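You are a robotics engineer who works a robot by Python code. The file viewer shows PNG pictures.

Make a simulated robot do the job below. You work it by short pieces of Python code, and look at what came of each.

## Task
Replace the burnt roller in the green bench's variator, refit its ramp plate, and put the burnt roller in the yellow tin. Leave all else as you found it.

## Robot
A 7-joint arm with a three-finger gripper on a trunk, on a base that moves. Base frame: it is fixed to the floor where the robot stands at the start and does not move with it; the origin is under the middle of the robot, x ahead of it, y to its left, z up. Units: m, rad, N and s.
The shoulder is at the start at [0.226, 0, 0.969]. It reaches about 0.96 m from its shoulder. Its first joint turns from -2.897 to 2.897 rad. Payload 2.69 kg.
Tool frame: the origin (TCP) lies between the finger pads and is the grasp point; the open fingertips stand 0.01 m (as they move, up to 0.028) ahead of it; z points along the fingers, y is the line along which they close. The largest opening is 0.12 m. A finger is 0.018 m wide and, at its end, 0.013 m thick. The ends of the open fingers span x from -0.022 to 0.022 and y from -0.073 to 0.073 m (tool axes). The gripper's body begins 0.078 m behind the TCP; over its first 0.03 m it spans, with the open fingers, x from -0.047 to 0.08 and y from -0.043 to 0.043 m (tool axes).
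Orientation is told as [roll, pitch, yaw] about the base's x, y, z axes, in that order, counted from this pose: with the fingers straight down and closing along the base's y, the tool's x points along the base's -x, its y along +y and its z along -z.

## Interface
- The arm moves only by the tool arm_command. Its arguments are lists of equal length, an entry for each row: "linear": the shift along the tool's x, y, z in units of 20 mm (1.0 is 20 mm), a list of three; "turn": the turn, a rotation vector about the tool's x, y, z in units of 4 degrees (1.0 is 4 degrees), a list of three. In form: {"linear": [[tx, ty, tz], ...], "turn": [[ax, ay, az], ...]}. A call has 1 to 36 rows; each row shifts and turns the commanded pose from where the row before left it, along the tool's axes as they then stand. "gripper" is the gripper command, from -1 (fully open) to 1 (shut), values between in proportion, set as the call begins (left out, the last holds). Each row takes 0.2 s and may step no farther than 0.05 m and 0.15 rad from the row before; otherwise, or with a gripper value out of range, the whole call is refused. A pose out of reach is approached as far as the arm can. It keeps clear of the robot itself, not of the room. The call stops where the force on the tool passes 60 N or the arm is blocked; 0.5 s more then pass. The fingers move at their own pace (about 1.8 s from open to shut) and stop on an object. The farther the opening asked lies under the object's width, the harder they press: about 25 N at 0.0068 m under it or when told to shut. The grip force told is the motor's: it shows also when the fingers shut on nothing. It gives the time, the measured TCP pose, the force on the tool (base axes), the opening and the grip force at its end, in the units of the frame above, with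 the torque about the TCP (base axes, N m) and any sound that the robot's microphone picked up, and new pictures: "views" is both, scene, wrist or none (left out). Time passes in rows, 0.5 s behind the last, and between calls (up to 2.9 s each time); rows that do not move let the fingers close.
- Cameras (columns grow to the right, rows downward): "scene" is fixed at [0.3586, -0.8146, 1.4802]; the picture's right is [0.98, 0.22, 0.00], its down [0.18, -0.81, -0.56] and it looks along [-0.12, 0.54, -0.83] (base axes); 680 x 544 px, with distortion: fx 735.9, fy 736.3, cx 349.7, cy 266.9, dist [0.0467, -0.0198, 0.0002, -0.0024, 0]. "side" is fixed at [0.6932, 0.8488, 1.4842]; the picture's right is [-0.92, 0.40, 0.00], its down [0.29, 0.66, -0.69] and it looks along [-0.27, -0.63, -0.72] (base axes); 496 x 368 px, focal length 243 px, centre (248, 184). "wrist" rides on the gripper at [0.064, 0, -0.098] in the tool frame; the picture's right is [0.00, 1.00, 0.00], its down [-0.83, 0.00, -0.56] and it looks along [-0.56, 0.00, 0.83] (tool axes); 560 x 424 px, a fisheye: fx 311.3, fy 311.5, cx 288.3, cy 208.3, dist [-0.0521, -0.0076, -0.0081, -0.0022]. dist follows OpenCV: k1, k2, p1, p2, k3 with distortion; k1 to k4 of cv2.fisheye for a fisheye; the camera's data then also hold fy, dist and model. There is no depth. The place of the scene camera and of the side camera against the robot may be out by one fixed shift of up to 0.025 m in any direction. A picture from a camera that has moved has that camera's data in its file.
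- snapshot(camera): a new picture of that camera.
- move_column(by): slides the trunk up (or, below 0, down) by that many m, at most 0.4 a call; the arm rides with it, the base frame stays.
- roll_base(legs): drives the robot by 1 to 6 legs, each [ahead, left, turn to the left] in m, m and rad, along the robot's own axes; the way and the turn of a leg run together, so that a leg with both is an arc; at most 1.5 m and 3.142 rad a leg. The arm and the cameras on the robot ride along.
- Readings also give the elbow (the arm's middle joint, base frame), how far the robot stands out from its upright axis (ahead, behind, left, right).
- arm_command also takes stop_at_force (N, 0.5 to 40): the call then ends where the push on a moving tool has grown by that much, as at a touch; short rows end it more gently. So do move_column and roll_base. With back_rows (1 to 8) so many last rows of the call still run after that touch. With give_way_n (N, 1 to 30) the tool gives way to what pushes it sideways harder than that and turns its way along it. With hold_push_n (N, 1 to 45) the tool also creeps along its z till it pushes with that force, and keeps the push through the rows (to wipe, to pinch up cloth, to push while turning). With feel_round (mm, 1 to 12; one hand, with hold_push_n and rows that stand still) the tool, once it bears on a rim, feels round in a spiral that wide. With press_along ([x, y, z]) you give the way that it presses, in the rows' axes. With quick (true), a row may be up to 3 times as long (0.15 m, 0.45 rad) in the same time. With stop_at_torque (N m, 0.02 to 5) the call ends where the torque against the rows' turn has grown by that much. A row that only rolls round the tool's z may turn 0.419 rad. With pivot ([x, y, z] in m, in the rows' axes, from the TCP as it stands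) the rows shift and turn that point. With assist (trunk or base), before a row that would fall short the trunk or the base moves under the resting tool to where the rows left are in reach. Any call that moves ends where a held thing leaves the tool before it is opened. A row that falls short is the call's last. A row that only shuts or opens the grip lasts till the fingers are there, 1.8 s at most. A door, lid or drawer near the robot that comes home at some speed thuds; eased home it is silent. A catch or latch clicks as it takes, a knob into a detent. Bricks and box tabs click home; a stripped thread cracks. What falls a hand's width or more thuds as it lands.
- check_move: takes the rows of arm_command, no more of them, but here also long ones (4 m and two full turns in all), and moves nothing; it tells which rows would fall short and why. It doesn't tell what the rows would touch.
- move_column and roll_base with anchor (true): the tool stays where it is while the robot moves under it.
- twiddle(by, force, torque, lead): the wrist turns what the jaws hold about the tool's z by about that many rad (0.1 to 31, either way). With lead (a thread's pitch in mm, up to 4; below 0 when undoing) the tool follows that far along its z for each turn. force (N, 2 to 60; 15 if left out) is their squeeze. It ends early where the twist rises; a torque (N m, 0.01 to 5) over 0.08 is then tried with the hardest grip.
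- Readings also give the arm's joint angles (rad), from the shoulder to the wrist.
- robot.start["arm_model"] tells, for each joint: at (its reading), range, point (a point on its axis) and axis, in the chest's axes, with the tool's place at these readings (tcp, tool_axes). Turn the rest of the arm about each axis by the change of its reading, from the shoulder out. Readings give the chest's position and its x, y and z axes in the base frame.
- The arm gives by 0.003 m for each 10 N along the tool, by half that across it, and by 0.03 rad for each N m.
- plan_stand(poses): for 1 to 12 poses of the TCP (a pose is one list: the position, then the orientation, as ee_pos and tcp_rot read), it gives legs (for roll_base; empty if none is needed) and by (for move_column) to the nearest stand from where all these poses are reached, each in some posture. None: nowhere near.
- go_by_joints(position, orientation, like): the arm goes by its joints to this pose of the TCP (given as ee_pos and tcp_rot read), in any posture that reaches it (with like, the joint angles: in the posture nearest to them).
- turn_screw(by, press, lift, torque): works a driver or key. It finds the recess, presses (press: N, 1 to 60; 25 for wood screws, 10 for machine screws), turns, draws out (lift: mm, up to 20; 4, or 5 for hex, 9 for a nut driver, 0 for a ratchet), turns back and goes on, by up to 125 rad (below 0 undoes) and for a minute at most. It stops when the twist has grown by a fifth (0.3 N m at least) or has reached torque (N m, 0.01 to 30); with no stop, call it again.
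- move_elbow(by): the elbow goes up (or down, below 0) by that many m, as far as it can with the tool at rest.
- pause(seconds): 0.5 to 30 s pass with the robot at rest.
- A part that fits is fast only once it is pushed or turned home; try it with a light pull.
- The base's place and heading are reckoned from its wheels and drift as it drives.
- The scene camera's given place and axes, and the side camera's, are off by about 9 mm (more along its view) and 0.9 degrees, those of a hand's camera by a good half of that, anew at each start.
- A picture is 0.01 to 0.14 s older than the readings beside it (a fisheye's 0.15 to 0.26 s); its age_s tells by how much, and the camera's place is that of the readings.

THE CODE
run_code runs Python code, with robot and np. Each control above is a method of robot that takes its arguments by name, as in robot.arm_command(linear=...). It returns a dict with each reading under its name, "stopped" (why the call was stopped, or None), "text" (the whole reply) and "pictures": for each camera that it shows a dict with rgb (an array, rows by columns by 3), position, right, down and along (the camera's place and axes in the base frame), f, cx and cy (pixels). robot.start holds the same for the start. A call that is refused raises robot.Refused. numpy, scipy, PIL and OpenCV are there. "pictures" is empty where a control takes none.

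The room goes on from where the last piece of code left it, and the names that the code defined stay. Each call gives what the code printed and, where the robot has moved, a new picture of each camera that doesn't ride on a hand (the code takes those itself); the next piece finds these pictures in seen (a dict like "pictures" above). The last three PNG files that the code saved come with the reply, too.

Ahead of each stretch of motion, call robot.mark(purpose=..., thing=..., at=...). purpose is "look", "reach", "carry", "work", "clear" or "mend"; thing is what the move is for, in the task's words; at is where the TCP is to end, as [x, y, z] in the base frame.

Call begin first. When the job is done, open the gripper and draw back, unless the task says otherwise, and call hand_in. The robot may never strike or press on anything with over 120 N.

Request:
begin()

```text
The code runs in /workdir/runs/start0.
time: 0.0
ee_pos: [0.0686, -0.3375, 1.0292]
tcp_rot: [0.001, 0.0, 0.001]
wrist_force: [0.2, -0.1, 0.9]
torque: [-0.01, 0.05, 0.05]
gripper_width: 0.1201
finger_force: 0.1
joint angles: [0.862, 2.072, 1.068, 1.899, 0.916, 1.819, 0.164]
elbow: [0.4047, -0.2532, 1.1554]
trunk travel left (down, up): [-0.546, 0.067]
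robot x, y, heading: [-0.0023, -0.0009, -0.005]
stands out: [0.466, 0.306, 0.306, 0.42]
chest position: [0.1269, -0.0001, 0.9687]
chest axes: [[1.0, 0.0, 0.0], [0.0, 1.0, 0.0], [0.0, 0.0, 1.0]]
at 0 s; pictures: scene, side
```

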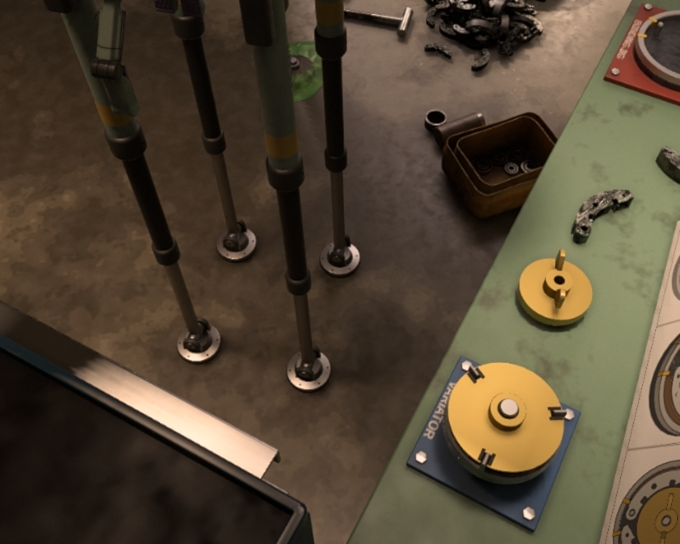

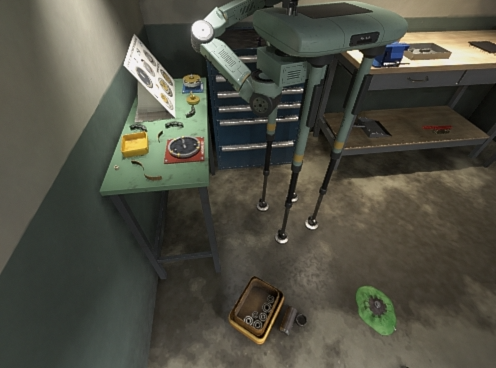

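```python
import cv2, json
from PIL import Image
s=robot.start
for k,v in s.items():
    if k not in('pictures','text'): print(k,v)
for k,p in s['pictures'].items():
    print(k,{a:b for a,b in p.items() if a!='rgb'})
def save(rgb,name,box=None,z=2):
    im=Image.fromarray(rgb)
    if box: im=im.crop(box)
    im=im.resize((int(im.width*z),int(im.height*z)),Image.LANCZOS); im.save(name)
save(s['pictures']['scene']['rgb'],'a.png',(380,180,680,544),3.5)
save(s['pictures']['side']['rgb'],'b.png',(90,20,240,210),6)
w=robot.snapshot(camera='wrist')
print(w['text'])
save(w['pictures']['wrist']['rgb'],'c.png',None,2)
```

```text
stopped None
time 0.0
ee_pos [0.0686, -0.3375, 1.0292]
tcp_rot [0.001, 0.0, 0.001]
wrist_force [0.2, -0.1, 0.9]
torque [-0.01, 0.05, 0.05]
gripper_width 0.1201
finger_force 0.1
joint angles [0.862, 2.072, 1.068, 1.899, 0.916, 1.819, 0.164]
elbow [0.4047, -0.2532, 1.1554]
trunk travel left (down, up) [-0.546, 0.067]
robot x, y, heading [-0.0023, -0.0009, -0.005]
stands out [0.466, 0.306, 0.306, 0.42]
chest position [0.1269, -0.0001, 0.9687]
chest axes [[1.0, 0.0, 0.0], [0.0, 1.0, 0.0], [0.0, 0.0, 1.0]]
arm_model {'at': [0.86272, 2.07083, 1.06814, 1.89822, 0.91647, 1.81916, 0.16371], 'range': [[-2.86234, 2.86234], [-1.15192, 2.16421], [-2.56563, 2.56563], [0.03491, 2.56563], [-2.86234, 2.86234], [-2.00713, 2.00713], [-3.00197, 3.00197]], 'point': [[0.1, 0.0, 0.1], [0.1, 0.0, 0.0], [0.1616, -0.072, 0.0518], [0.2767, -0.2539, 0.1875], [0.1763, -0.299, 0.2367], [-0.0577, -0.3379, 0.2969], [-0.0577, -0.3379, 0.2269]], 'axis': [[0.0, 0.0, -1.0], [-0.7597, -0.6503, 0.0], [0.5707, -0.6666, 0.4795], [-0.0927, -0.6325, -0.769], [-0.9561, -0.1591, 0.246], [0.1641, -0.9864, 0.0], [-0.0002, -0.0001, -1.0]], 'slides': [False, False, False, False, False, False, False],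 'tcp': [-0.0578, -0.3379, 0.0615], 'tool_axes': [[-1.0, -0.0011, 0.0002], [-0.0011, 1.0, -0.0001], [-0.0002, -0.0001, -1.0]]}
scene {'position': array([ 0.3586, -0.8146,  1.4802]), 'right': array([0.9759, 0.2182, 0.    ]), 'down': array([ 0.1814, -0.8113, -0.5558]), 'along': array([-0.1213,  0.5424, -0.8313]), 'f': 735.9, 'cx': 349.7, 'cy': 266.9, 'fy': 736.3, 'dist': array([ 0.0467, -0.0198,  0.0002, -0.0024,  0.    ]), 'model': 'radial', 'age_s': 0.099}
wrist {'position': array([ 0.0055, -0.3399,  1.1276]), 'right': array([-0.0051,  1.    , -0.0012]), 'down': array([0.8311, 0.0049, 0.5562]), 'along': array([ 0.5561,  0.0018, -0.8311]), 'f': 311.3, 'cx': 288.3, 'cy': 208.3, 'fy': 311.5, 'dist': array([-0.0521, -0.0076, -0.0081, -0.0022]), 'model': 'fisheye', 'age_s': 0.228}
side {'position': array([0.6932, 0.8488, 1.4842]), 'right': array([-0.9177,  0.3972,  0.    ]), 'down': array([ 0.2875,  0.6642, -0.6901]), 'along': array([-0.2741, -0.6333, -0.7237]), 'f': 243.2, 'cx': 248.0, 'cy': 184.0, 'age_s': 0.095}
taken
at 0 s; pictures: a.png, b.png, c.png
```

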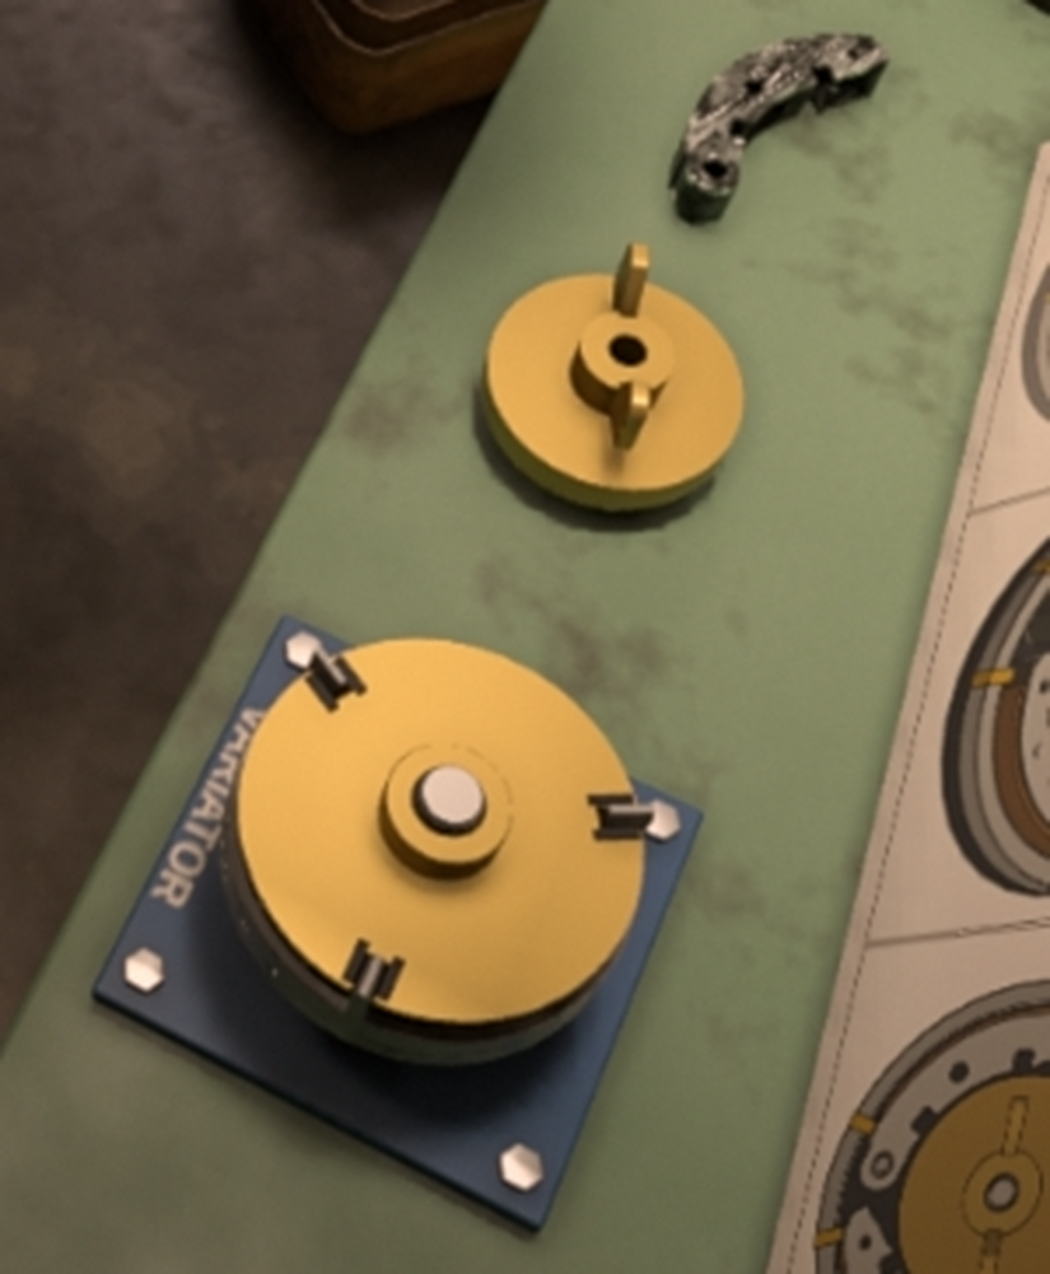

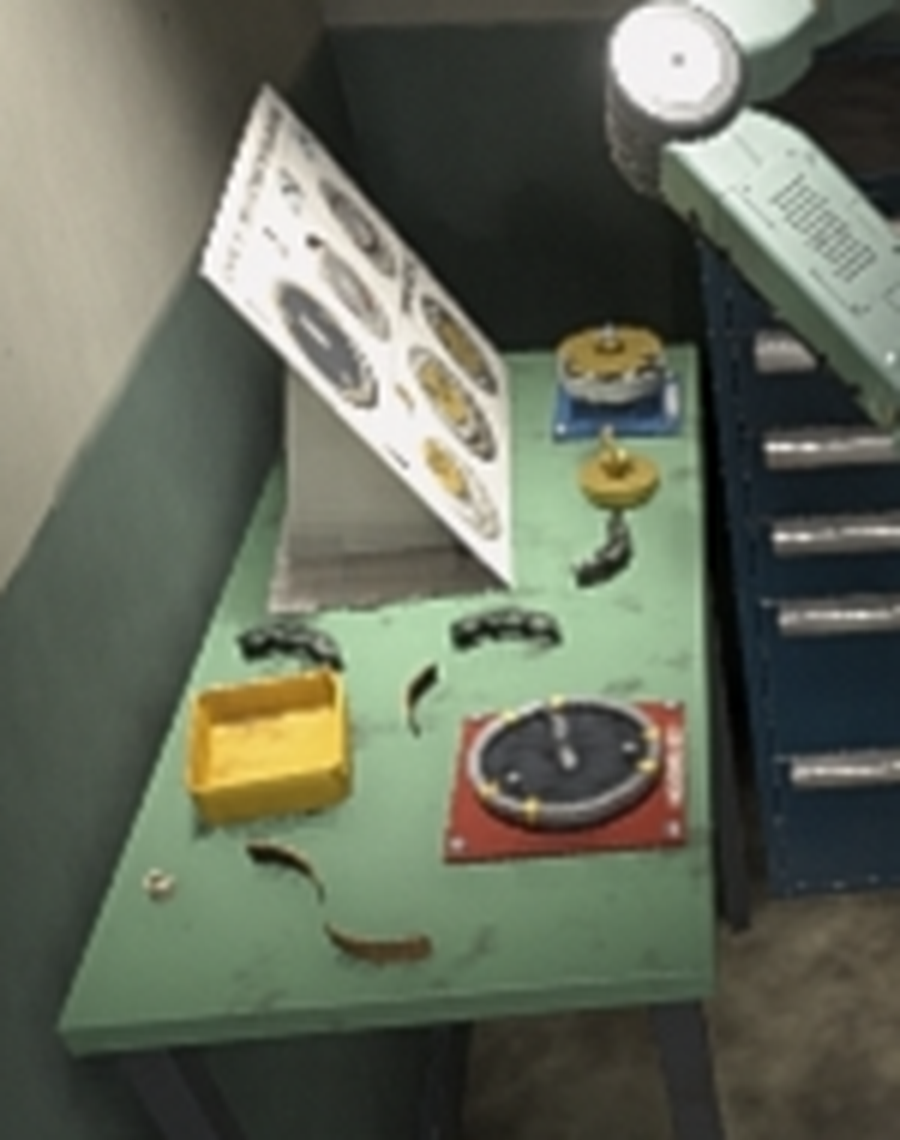

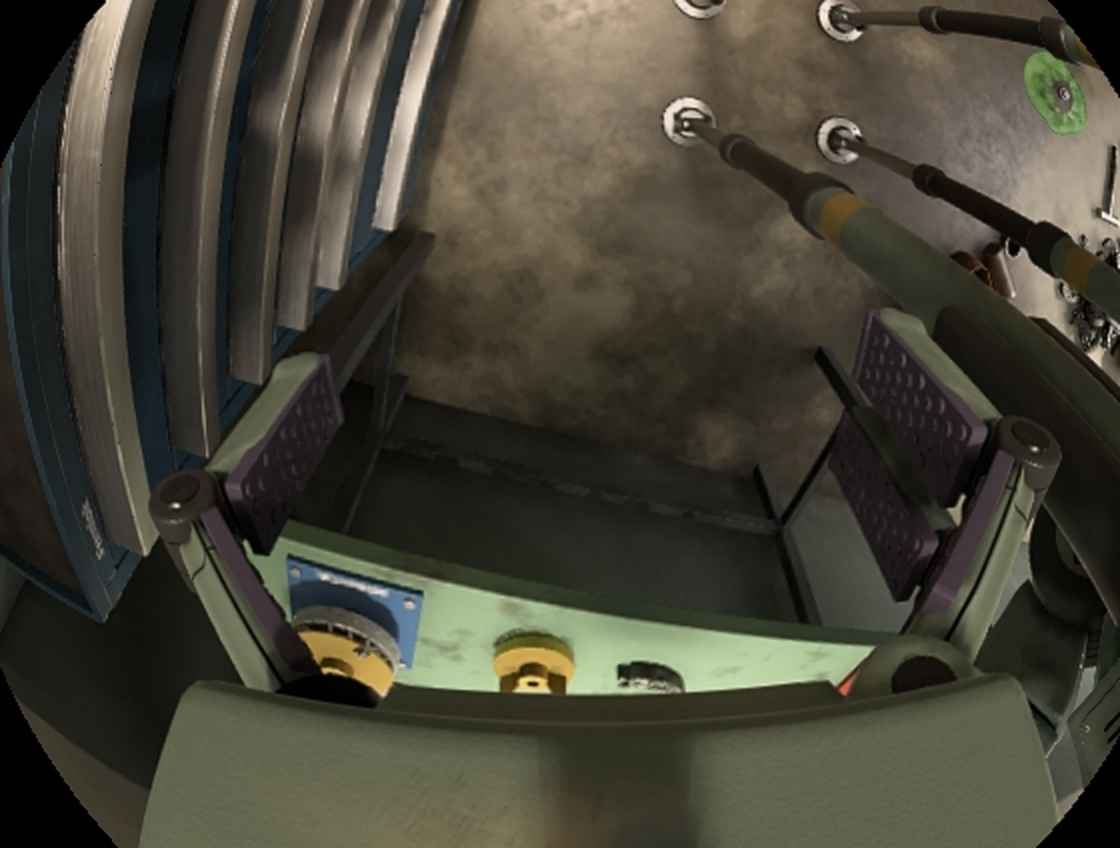

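```python
from scipy.spatial.transform import Rotation as Rot
from scipy.optimize import least_squares
np.set_printoptions(precision=4,suppress=True)
def snap(cam,n=1):
    ps=[robot.snapshot(camera=cam)['pictures'][cam] for _ in range(n)]
    p=dict(ps[-1]); a=np.mean([q['rgb'].astype(float) for q in ps],0); p['f32']=a; p['rgb']=a.round().astype(np.uint8)
    p['sd']=np.std([q['rgb'].astype(float) for q in ps],0).mean()
    return p
def Kmat(p): return np.array([[p['f'],0,p['cx']],[0,p.get('fy',p['f']),p['cy']],[0,0,1.]])
def Rc(p):
    M=np.array([p['right'],p['down'],p['along']],float).T
    U,_,V=np.linalg.svd(M); return U@V
def ray(p,uv):
    uv=np.array(uv,float).reshape(-1,1,2); K=Kmat(p)
    if p.get('model')=='fisheye': n=cv2.fisheye.undistortPoints(uv,K,np.array(p['dist'],float))
    else: n=cv2.undistortPoints(uv,K,np.array(p.get('dist',np.zeros(5)),float))
    n=n.reshape(-1,2); d=np.c_[n,np.ones(len(n))]@Rc(p).T
    return d/np.linalg.norm(d,axis=1)[:,None]
def proj(p,X):
    X=np.array(X,float).reshape(-1,3); c=(X-p['position'])@Rc(p); K=Kmat(p)
    if p.get('model')=='fisheye':
        r=np.hypot(c[:,0],c[:,1]); th=np.arctan2(r,c[:,2]); k=p['dist']
        td=th*(1+k[0]*th**2+k[1]*th**4+k[2]*th**6+k[3]*th**8); sc=td/np.maximum(r,1e-12)
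        return np.c_[K[0,0]*c[:,0]*sc+K[0,2],K[1,1]*c[:,1]*sc+K[1,2]]
    u,_=cv2.projectPoints(c,np.zeros(3),np.zeros(3),K,np.array(p.get('dist',np.zeros(5)),float)); return u.reshape(-1,2)
def onz(p,uv,z):
    d=ray(p,uv); t=(z-p['position'][2])/d[:,2]; return p['position']+d*t[:,None]
def tri(obs):
    A=np.zeros((3,3)); b=np.zeros(3)
    for p,uv in obs:
        d=ray(p,uv)[0]; M=np.eye(3)-np.outer(d,d); A+=M; b+=M@p['position']
    X=np.linalg.solve(A,b); return X,[ (proj(p,X)[0]-uv).round(1) for p,uv in obs]
S0=snap('scene',8); D0=snap('side',12); W0=snap('wrist',6)
print(S0['sd'],D0['sd'],W0['sd'])
save(D0['rgb'],'a.png',(95,120,215,200),9)
save(D0['rgb'],'b.png',(160,60,220,125),15)
save(W0['rgb'],'c.png',(130,250,350,360),5)
```

```text
0.6883463470213851 0.7168220076891927 4.071525959808651
at 0 s; pictures: a.png, b.png, c.png
```

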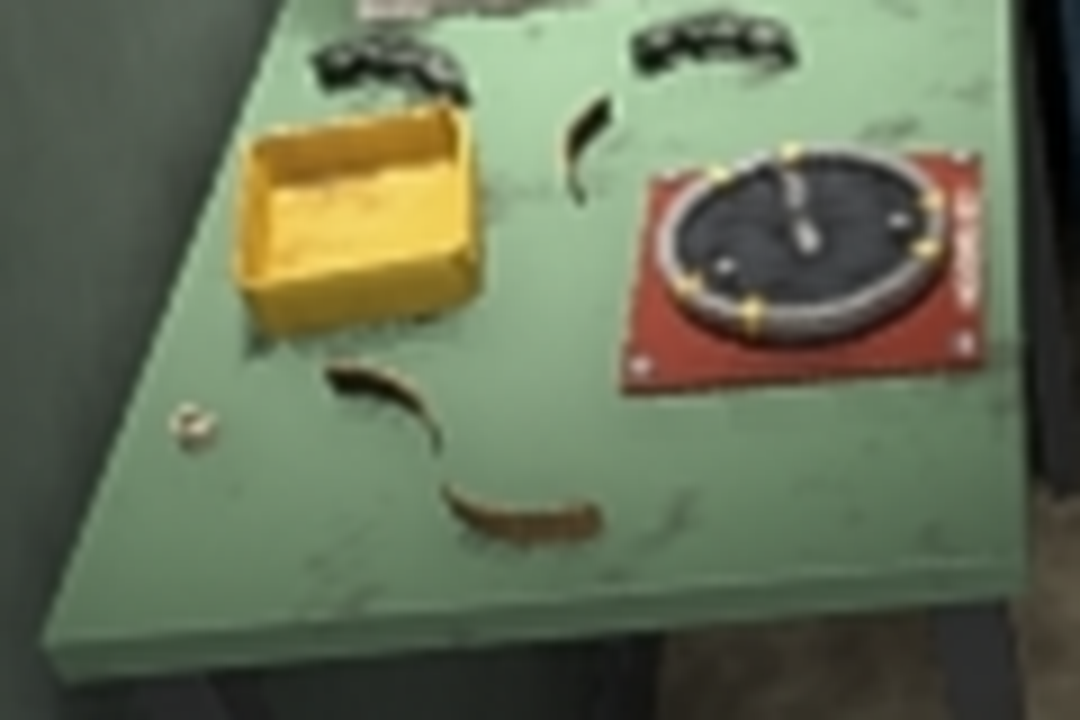

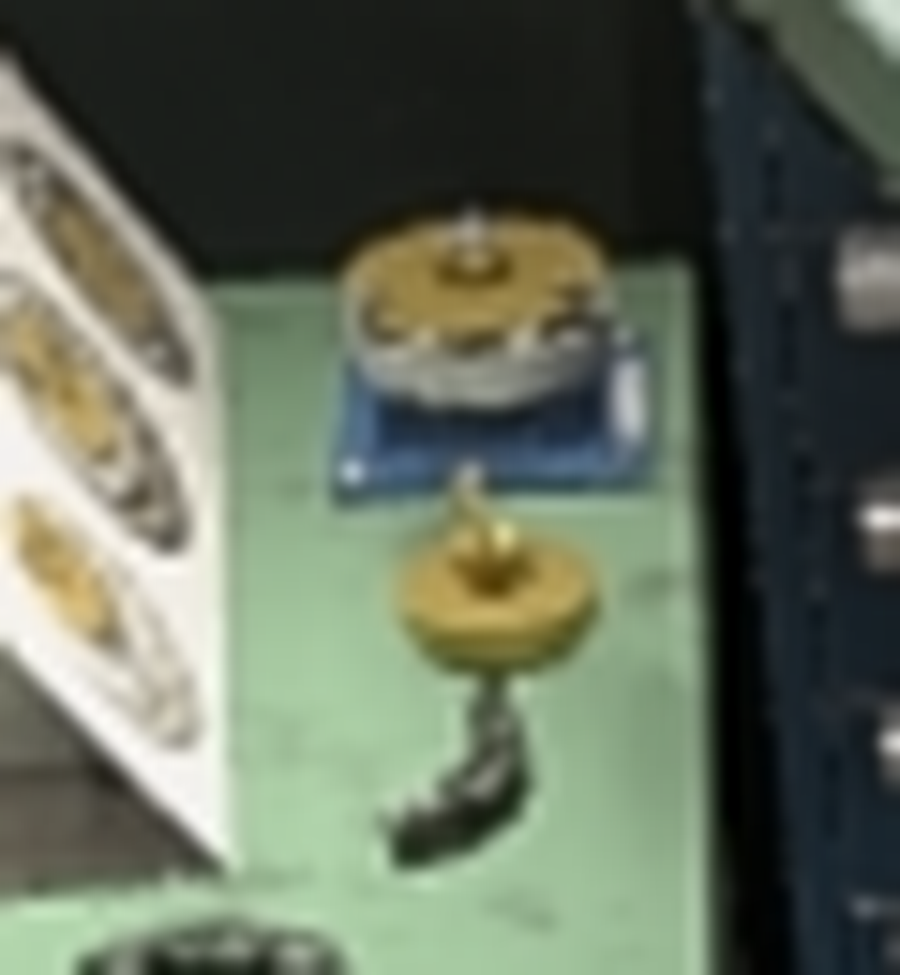

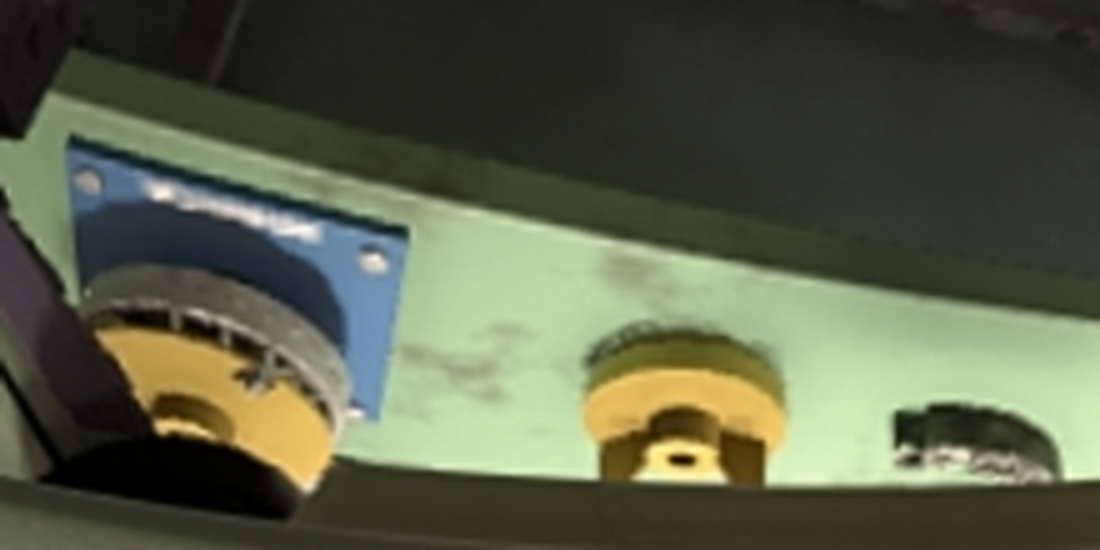

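```python
print(tri([(S0,(420.4,456.1)),(W0,(147.1,286.1))]))
print(tri([(S0,(466.6,365.2)),(W0,(204.1,301.7))]))
print(tri([(S0,(568.6,413.8)),(W0,(200.5,332.3))]))
print(tri([(S0,(568.6,413.8)),(D0,(183,90.8))]))
print('nut',tri([(S0,(558.6,279.5)),(W0,(266.1,341.3))]))
print('shaft',tri([(S0,(508.6,406.6)),(D0,(190.8,74.5))]))
print('jig bolt',tri([(S0,(615,71.5)),(D0,(95+962/9-.5,120+157/9-.5))]))
print('jig bolt',tri([(S0,(648,7)),(D0,(95+965/9-.5,120+343/9-.5))]))
save(S0['rgb'],'a.png',(435,350,585,495),7)
save(S0['rgb'],'b.png',(560,0,680,260),4)
```

```text
(array([ 0.3711, -0.5726,  0.8163]), [array([-0.5,  0.4]), array([0.2, 0.2])])
(array([ 0.3993, -0.4741,  0.8179]), [array([-1.9,  1.8]), array([1.1, 1.1])])
(array([ 0.5009, -0.5024,  0.8154]), [array([-2.1,  2.2]), array([1.1, 1.1])])
(array([ 0.4984, -0.5177,  0.8521]), [array([4.1, 1.4]), array([0.7, 0. ])])
nut (array([ 0.4761, -0.3729,  0.8438]), [array([-2.7,  3.8]), array([1.9, 1.9])])
shaft (array([ 0.4345, -0.5538,  0.9192]), [array([2.4, 0.9]), array([ 0.4, -0. ])])
jig bolt (array([ 0.5265, -0.0489,  0.8516]), [array([1.5, 0.4]), array([ 0.4, -0. ])])
jig bolt (array([0.5647, 0.0874, 0.8514]), [array([0.8, 0.2]), array([ 0.3, -0. ])])
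at 0 s; pictures: a.png, b.png
```

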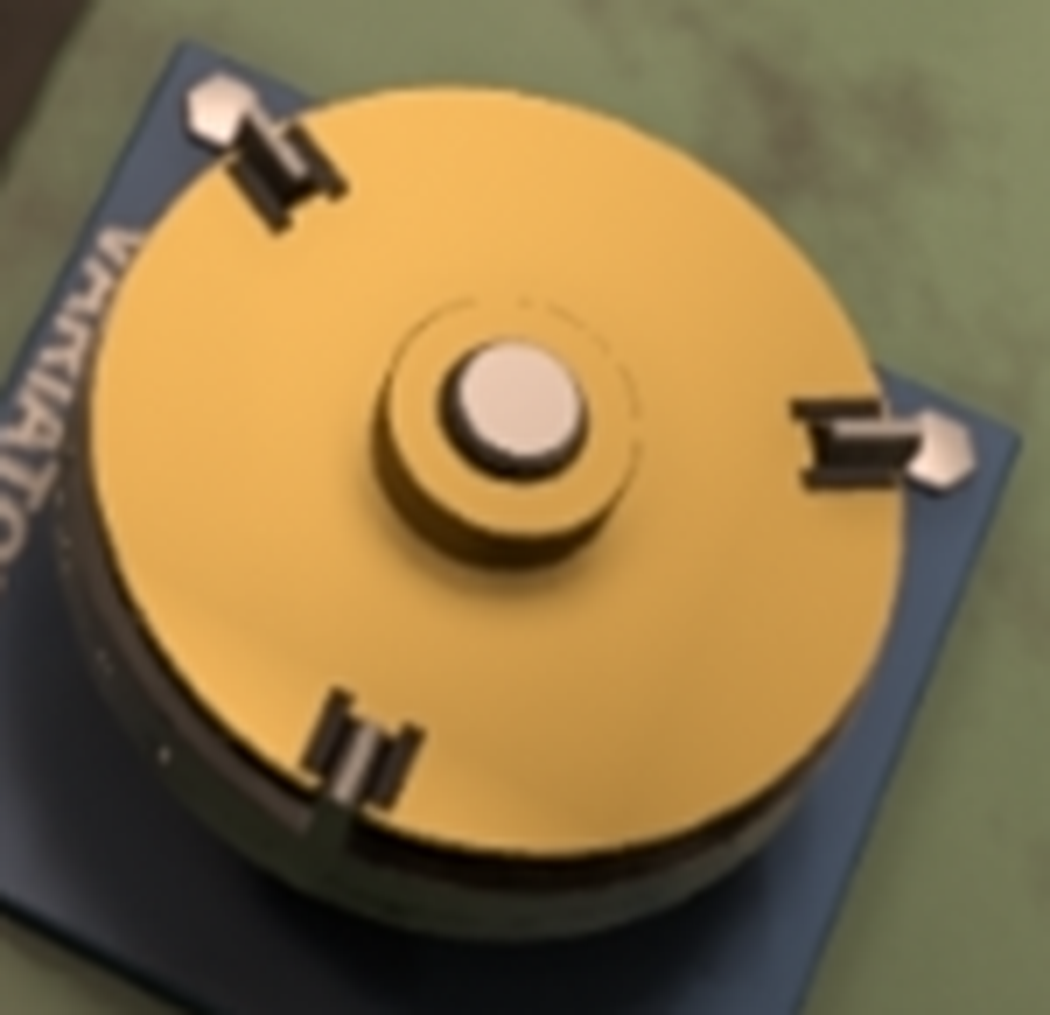

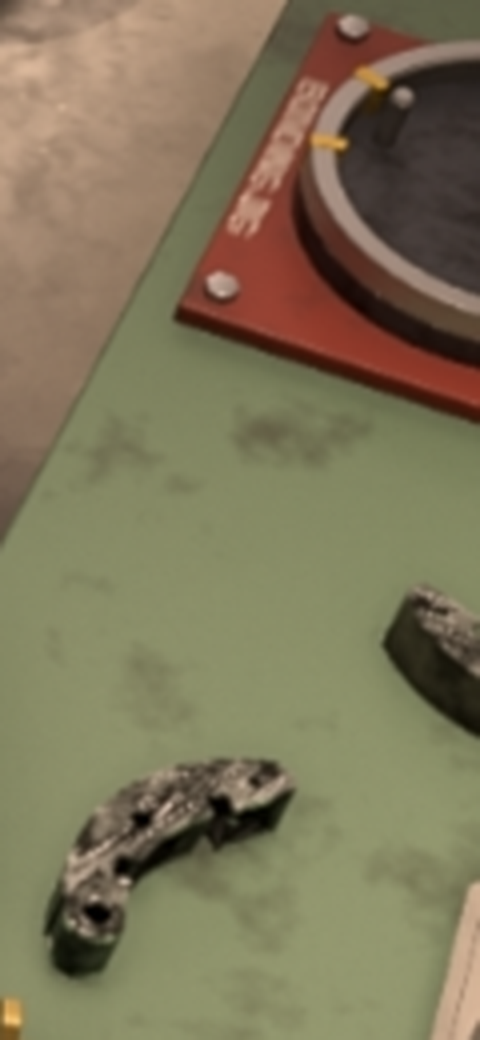

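```python
zb=0.84
def sp(x,y): return (95+x/9-.5,120+y/9-.5)
print('roller',onz(D0,[sp(191,425)],zb+0.008))
print('tin top',onz(D0,[sp(248,145),sp(460,100),sp(472,245),sp(240,285)],zb+0.04))
print('tin bot',onz(D0,[sp(270,340),sp(482,292)],zb))
print('bench corners',onz(D0,[sp(42,645),sp(1020,560),(205.7,77)],zb))
def sp2(x,y): return (90+x/6-.5,20+y/6-.5)
print('poster foot',onz(D0,[sp2(512,585),sp2(507,365),sp2(270,610)],zb))
print('poster foot scene',onz(S0,[(678,222),(601,540)],zb))
for z in (1.05,1.1,1.15): print(z,onz(D0,[sp2(203,268),sp2(267,87)],z))
print('front edge',onz(S0,[(350,540),(630,0)],zb))
# top view
def topview(p,z,x0,x1,y0,y1,res):
    xs=np.arange(x1,x0,-res); ys=np.arange(y1,y0,-res)
    X,Y=np.meshgrid(xs,ys,indexing='ij'); uv=proj(p,np.c_[X.ravel(),Y.ravel(),np.full(X.size,z)]).reshape(X.shape+(2,)).astype(np.float32)
    return cv2.remap(p['rgb'],uv[...,0],uv[...,1],cv2.INTER_CUBIC)
Image.fromarray(topview(D0,zb,0.2,1.1,-0.9,0.3,0.0012)).save('a.png')
Image.fromarray(topview(S0,zb,0.0,0.9,-0.9,0.3,0.0012)).save('b.png')
print(robot.plan_stand(poses=[[0.435,-0.54,0.87,0,0,-0.27],[0.9,0.03,0.83,0,0,0],[0.83,-0.1,0.9,0,0,0]])['text'])
```

```text
roller [[0.8861 0.0034 0.848 ]]
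tin top [[ 0.8415 -0.1518  0.88  ]
 [ 0.7451 -0.1504  0.88  ]
 [ 0.755  -0.0313  0.88  ]
 [ 0.852  -0.0425  0.88  ]]
tin bot [[ 0.8526 -0.054   0.84  ]
 [ 0.7595 -0.0513  0.84  ]]
bench corners [[ 0.9495  0.107   0.84  ]
 [ 0.5807  0.2155  0.84  ]
 [ 0.3237 -0.6764  0.84  ]]
poster foot [[ 0.6    -0.2809  0.84  ]
 [ 0.5171 -0.7068  0.84  ]
 [ 0.7876 -0.3208  0.84  ]]
poster foot scene [[ 0.6    -0.262   0.84  ]
 [ 0.5294 -0.6179  0.84  ]]
1.05 [[ 0.7551 -0.4686  1.05  ]
 [ 0.6623 -0.9416  1.05  ]]
1.1 [[ 0.7479 -0.3169  1.1   ]
 [ 0.6658 -0.7354  1.1   ]]
1.15 [[ 0.7408 -0.1652  1.15  ]
 [ 0.6694 -0.5292  1.15  ]]
front edge [[ 0.3254 -0.6642  0.84  ]
 [ 0.5435  0.1141  0.84  ]]
legs: [[0.15, 0.0, 0.0]]
by: 0.0
at 0 s; pictures: scene, side, a.png, b.png
```

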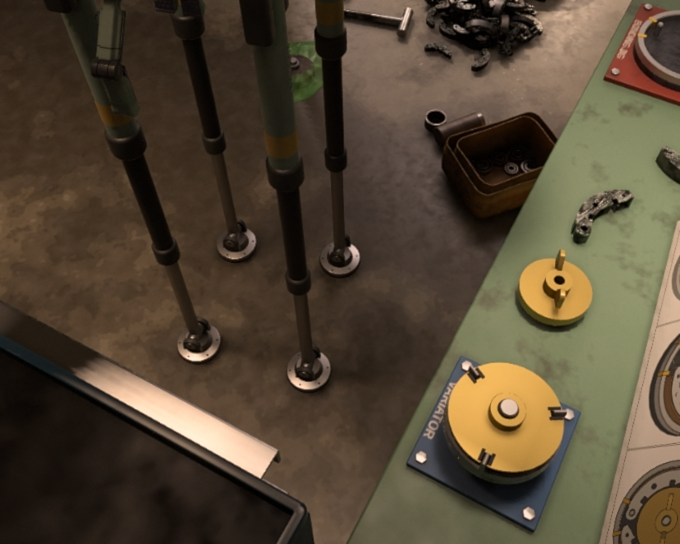

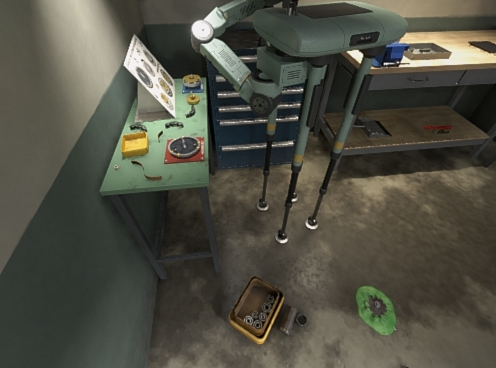

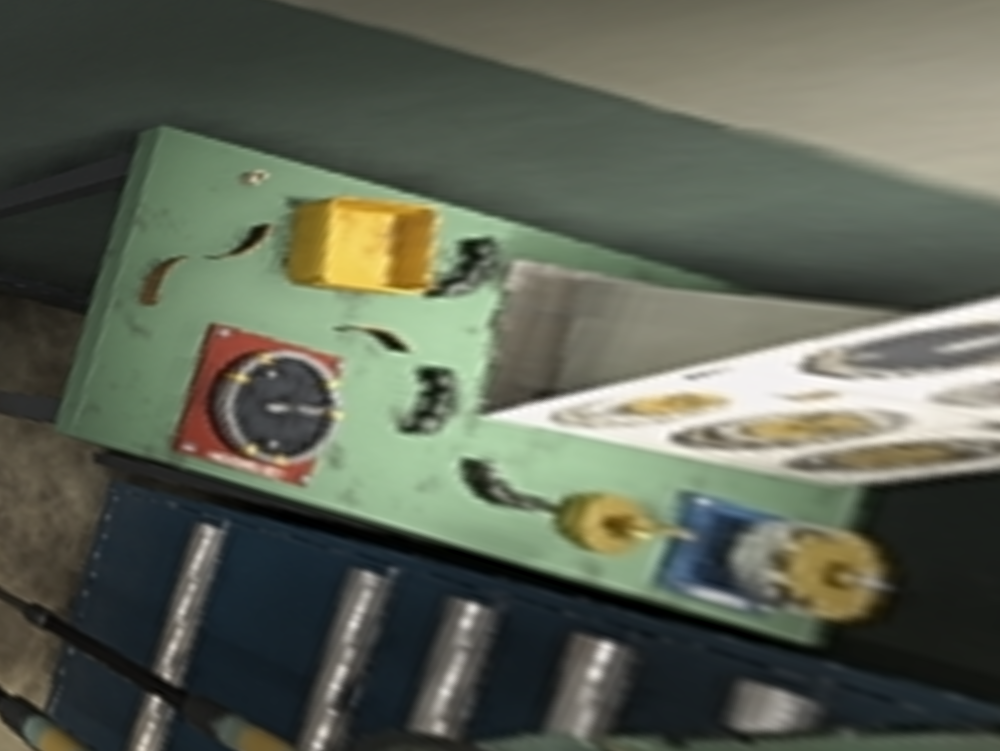

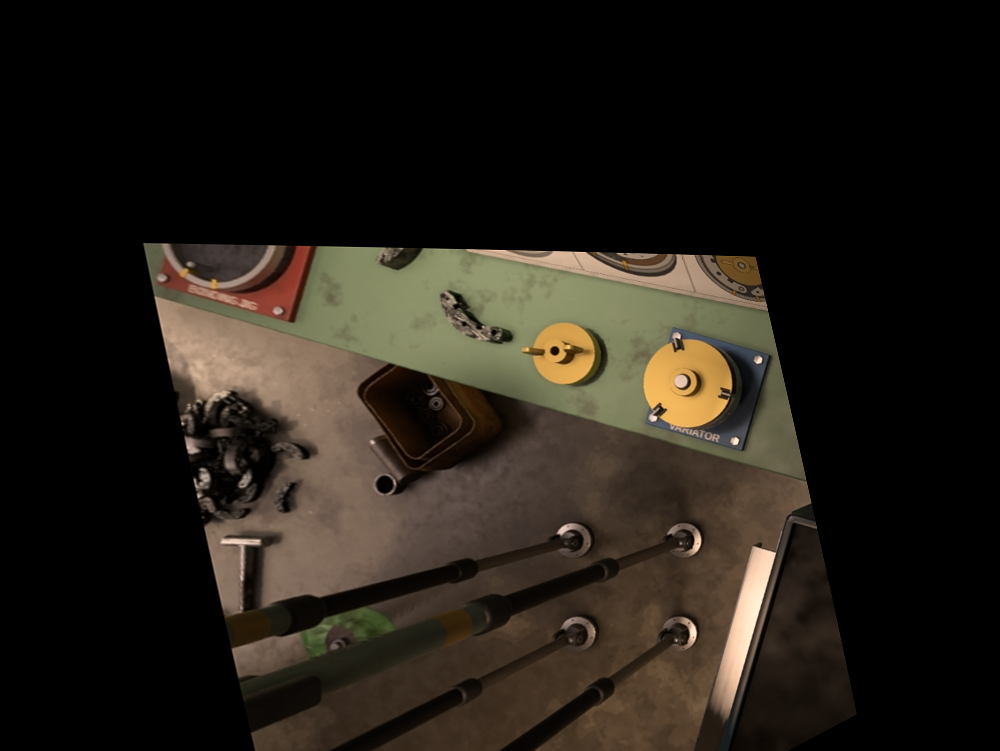

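```python
from scipy.spatial.transform import Slerp
from scipy.ndimage import gaussian_filter1d
R0=np.diag([-1.,1,-1])
def Rt(rpy): return Rot.from_euler('xyz',rpy).as_matrix()@R0
def rpy_of(R): return Rot.from_matrix(R@R0).as_euler('xyz')
last=robot.start
def cur(): return np.array(last['ee_pos'],float),Rt(last['tcp_rot'])
def rows(wps,v=0.035,w=0.11,start=None,blend=0.5,ramp=2.0):
    p,R=start if start is not None else cur()
    P=[p];Rs=[R]
    for q,o in wps:
        P.append(np.array(q,float)); Rs.append(Rs[-1] if o is None else (Rt(o) if np.ndim(o)==1 else o))
    L=[max(np.linalg.norm(P[i+1]-P[i])/v,Rot.from_matrix(Rs[i].T@Rs[i+1]).magnitude()/w,1e-3) for i in range(len(wps))]
    T=np.r_[0,np.cumsum(L)]; N=600; t=np.linspace(0,T[-1],N)
    PP=np.array([np.interp(t,T,np.array(P)[:,k]) for k in range(3)]).T
    Q=Slerp(T,Rot.from_matrix(np.array(Rs)))(np.clip(t,0,T[-1])).as_quat()
    for i in range(1,N):
        if Q[i]@Q[i-1]<0: Q[i]*=-1
    A=np.c_[PP,Q]
    if len(wps)>1 and blend>0:
        E=np.r_[2*A[0]-A[:0:-1],A,2*A[-1]-A[-2::-1]]
        A=gaussian_filter1d(E,blend/T[-1]*N,axis=0)[N-1:2*N-1]
    n=max(1,int(np.ceil(T[-1])))
    while True:
        k=np.arange(n)+.5; sp_=np.minimum(1,np.minimum(k,n-k)/ramp)
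        if sp_.sum()>=T[-1]: break
        n+=1
    u=np.cumsum(sp_)/sp_.sum()*T[-1]
    B=np.array([np.interp(u,t,A[:,k]) for k in range(7)]).T
    lin=[];tur=[]
    for b in B:
        R2=Rot.from_quat(b[3:]).as_matrix()
        lin.append((R.T@(b[:3]-p)/0.02).tolist()); tur.append((Rot.from_matrix(R.T@R2).as_rotvec()/np.radians(4)).tolist())
        p,R=b[:3],R2
    return dict(linear=lin,turn=tur)
def show(r):
    print({k:r.get(k) for k in ('stopped','time','ee_pos','tcp_rot','wrist_force','torque','gripper_width','finger_force','joint angles','elbow','chest position')})
    for l in r['text'].split('\n'):
        if any(x in l.lower() for x in('sound','heard','mean','click','thud','short')): print('  >>',l)
def gcmd(wd): return float(np.clip(1-2*wd/0.12,-1,1))
def go(wps,grip=None,v=0.035,w=0.11,blend=0.5,start=None,ramp=2.0,**kw):
    global last
    a=rows(wps,v,w,start=start,blend=blend,ramp=ramp)
    if grip is not None: kw['gripper']=gcmd(grip)
    last=robot.arm_command(**a,**kw); print(len(a['linear']),'rows'); show(last); return last
def chk(wps,**k): print(robot.check_move(**rows(wps,**k))['text'])
chk([([0.42,-0.535,0.99],[0,0,0])])
chk([([0.42,-0.535,0.99],[0,0,0]),([0.435,-0.54,0.86],[0,0,0])])
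chk([([0.42,-0.535,0.99],[0,0,0]),([0.535,-0.14,0.95],[0,0,0]),([0.535,-0.14,0.83],[0,0,0])],v=0.05)
chk([([0.42,-0.535,0.99],[0,0,0]),([0.535,-0.14,0.95],[0,0,0]),([0.89,0,0.95],[0,0,0]),([0.89,0,0.82],[0,0,0])],v=0.06)
for z in (0.9,1.0,1.05,1.1): print(z,onz(S0,[(305,510),(277,452),(0,340)],z))
print(tri([(S0,(277,452)),(W0,(73,277))]))
```

```text
every row is in reach
every row is in reach
every row is in reach
every row is in reach
0.9 [[ 0.2897 -0.6642  0.9   ]
 [ 0.2559 -0.6246  0.9   ]
 [-0.009  -0.5785  0.9   ]]
1.0 [[ 0.3016 -0.6901  1.    ]
 [ 0.2736 -0.6573  1.    ]
 [ 0.0544 -0.6192  1.    ]]
1.05 [[ 0.3075 -0.7031  1.05  ]
 [ 0.2825 -0.6737  1.05  ]
 [ 0.086  -0.6395  1.05  ]]
1.1 [[ 0.3134 -0.716   1.1   ]
 [ 0.2913 -0.6901  1.1   ]
 [ 0.1177 -0.6599  1.1   ]]
(array([ 0.2598, -0.6266,  0.9111]), [array([ 2.9, -1.5]), array([-1.3, -1.3])])
at 0 s; pictures: scene, side
```

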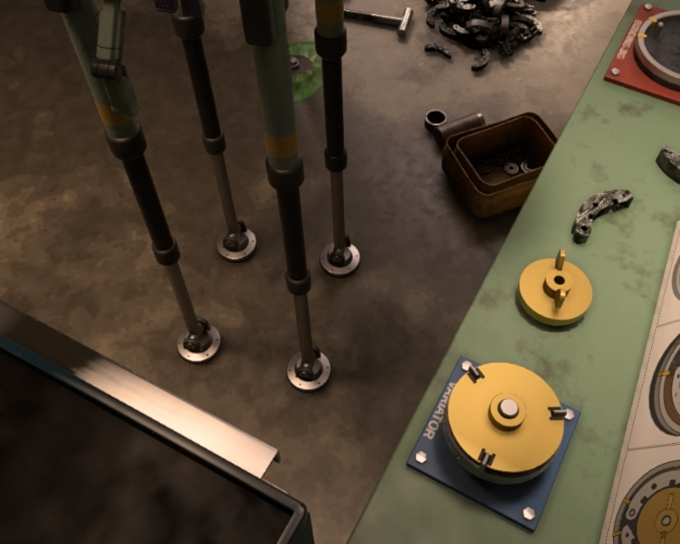

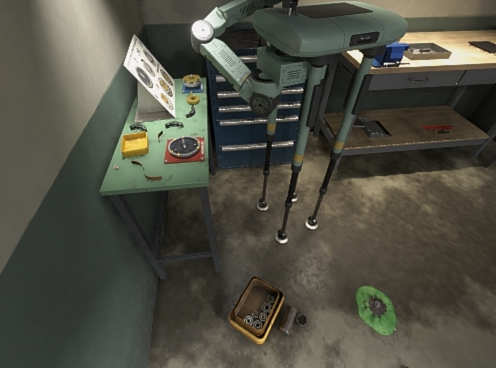

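```python
LOG={}
def look(name,n=6,z=2,f='a.png'):
    p=snap('wrist',n); p['tcp']=np.array(last['ee_pos']); p['rot']=np.array(last['tcp_rot']); p['gw']=last['gripper_width']; LOG[name]=p
    save(p['rgb'],f,None,z); return p
W0['tcp']=np.array(s['ee_pos']);W0['rot']=np.array(s['tcp_rot']);W0['gw']=0.12;LOG['0']=W0
robot.mark(purpose='reach',thing='ramp plate',at=[0.435,-0.54,0.875])
go([([0.415,-0.53,0.985],[0,0,0])],grip=0.06,v=0.04)
W1=look('1')
```

```text
12 rows
{'stopped': None, 'time': 2.9, 'ee_pos': [0.4145, -0.5324, 0.9867], 'tcp_rot': [0.004, 0.002, 0.0], 'wrist_force': [-0.8, -0.2, -1.2], 'torque': [0.01, 0.01, 0.01], 'gripper_width': 0.0598, 'finger_force': 0.1, 'joint angles': [0.541, 1.906, 1.311, 1.285, 1.302, 1.904, 1.225], 'elbow': [0.496, -0.2029, 1.0982], 'chest position': [0.1269, -0.0002, 0.969]}
at 3 s; pictures: scene, side, a.png
```

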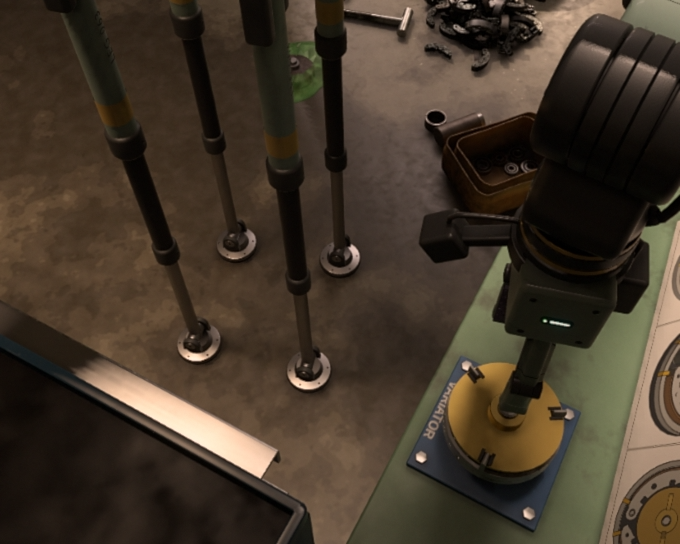

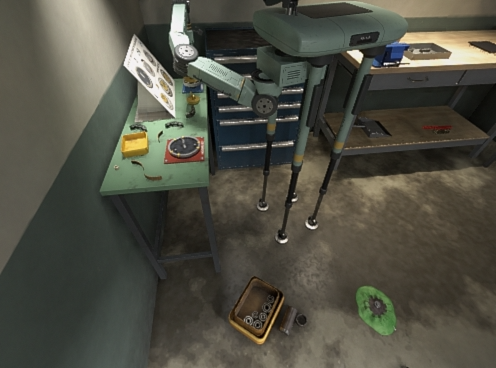

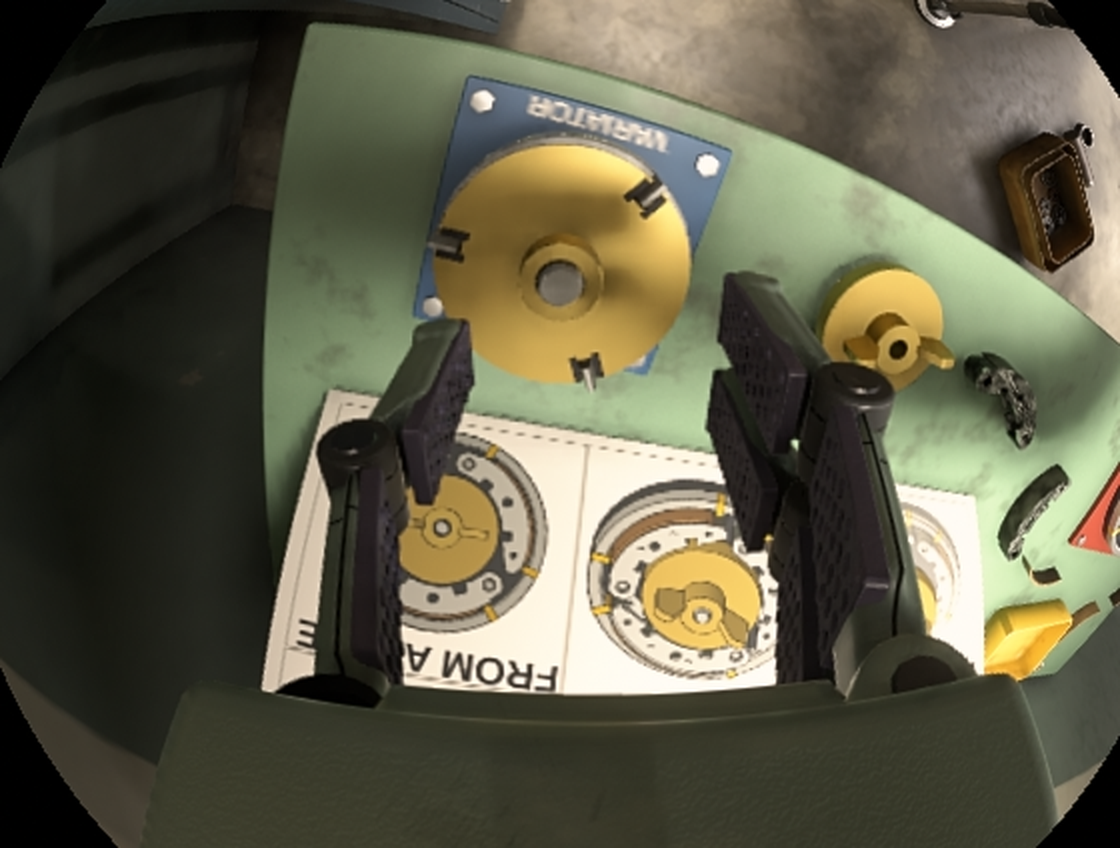

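```python
r=robot.snapshot(camera='wrist'); print(r.keys(), r['text'])
for k,p in LOG.items():
    R=Rt(p['rot']); print(k,R.T@(p['position']-p['tcp']),(R.T@Rc(p)).T)
def zoom(p,box,z,f,pts=None,gain=1.0,gamma=1.0,grid=10):
    a=p['f32'] if 'f32' in p else p['rgb'].astype(float)
    a=np.clip(255*(a*gain/255)**gamma,0,255).astype(np.uint8)
    x0,y0,x1,y1=box
    im=cv2.resize(a[y0:y1,x0:x1],None,fx=z,fy=z,interpolation=cv2.INTER_CUBIC)
    for x in range(-(-x0//grid)*grid,x1,grid):
        X=int((x-x0+.5)*z); cv2.line(im,(X,0),(X,8),(0,255,255),1); cv2.putText(im,str(x),(X-12,20),0,0.38,(0,255,255),1)
    for y in range(-(-y0//grid)*grid,y1,grid):
        Y=int((y-y0+.5)*z); cv2.line(im,(0,Y),(8,Y),(0,255,255),1); cv2.putText(im,str(y),(10,Y+4),0,0.38,(0,255,255),1)
    if pts is not None:
        for u,v in pts: cv2.circle(im,(int((u-x0+.5)*z),int((v-y0+.5)*z)),2,(255,0,0),-1)
    Image.fromarray(im).save(f)
    return lambda X,Y:(x0+X/z-.5,y0+Y/z-.5)
za=zoom(W1,(200,25,380,205),6,'a.png')
zb_=zoom(W1,(390,110,560,350),4,'b.png')
S1=snap('scene',4)
zc=zoom(S1,(410,180,680,500),3,'c.png',gamma=0.6)
```

```text
dict_keys(['stopped', 'text', 'taken', 'pictures']) taken
0 [ 0.0631 -0.0022 -0.0984] [[ 0.0041  1.      0.0022]
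 [-0.8311  0.0046 -0.5561]
 [-0.5561  0.0004  0.8311]]
1 [ 0.0635  0.0007 -0.0978] [[ 0.0049  1.      0.0006]
 [-0.8318  0.0044 -0.5551]
 [-0.5551  0.0022  0.8318]]
at 3 s; pictures: a.png, b.png, c.png
```

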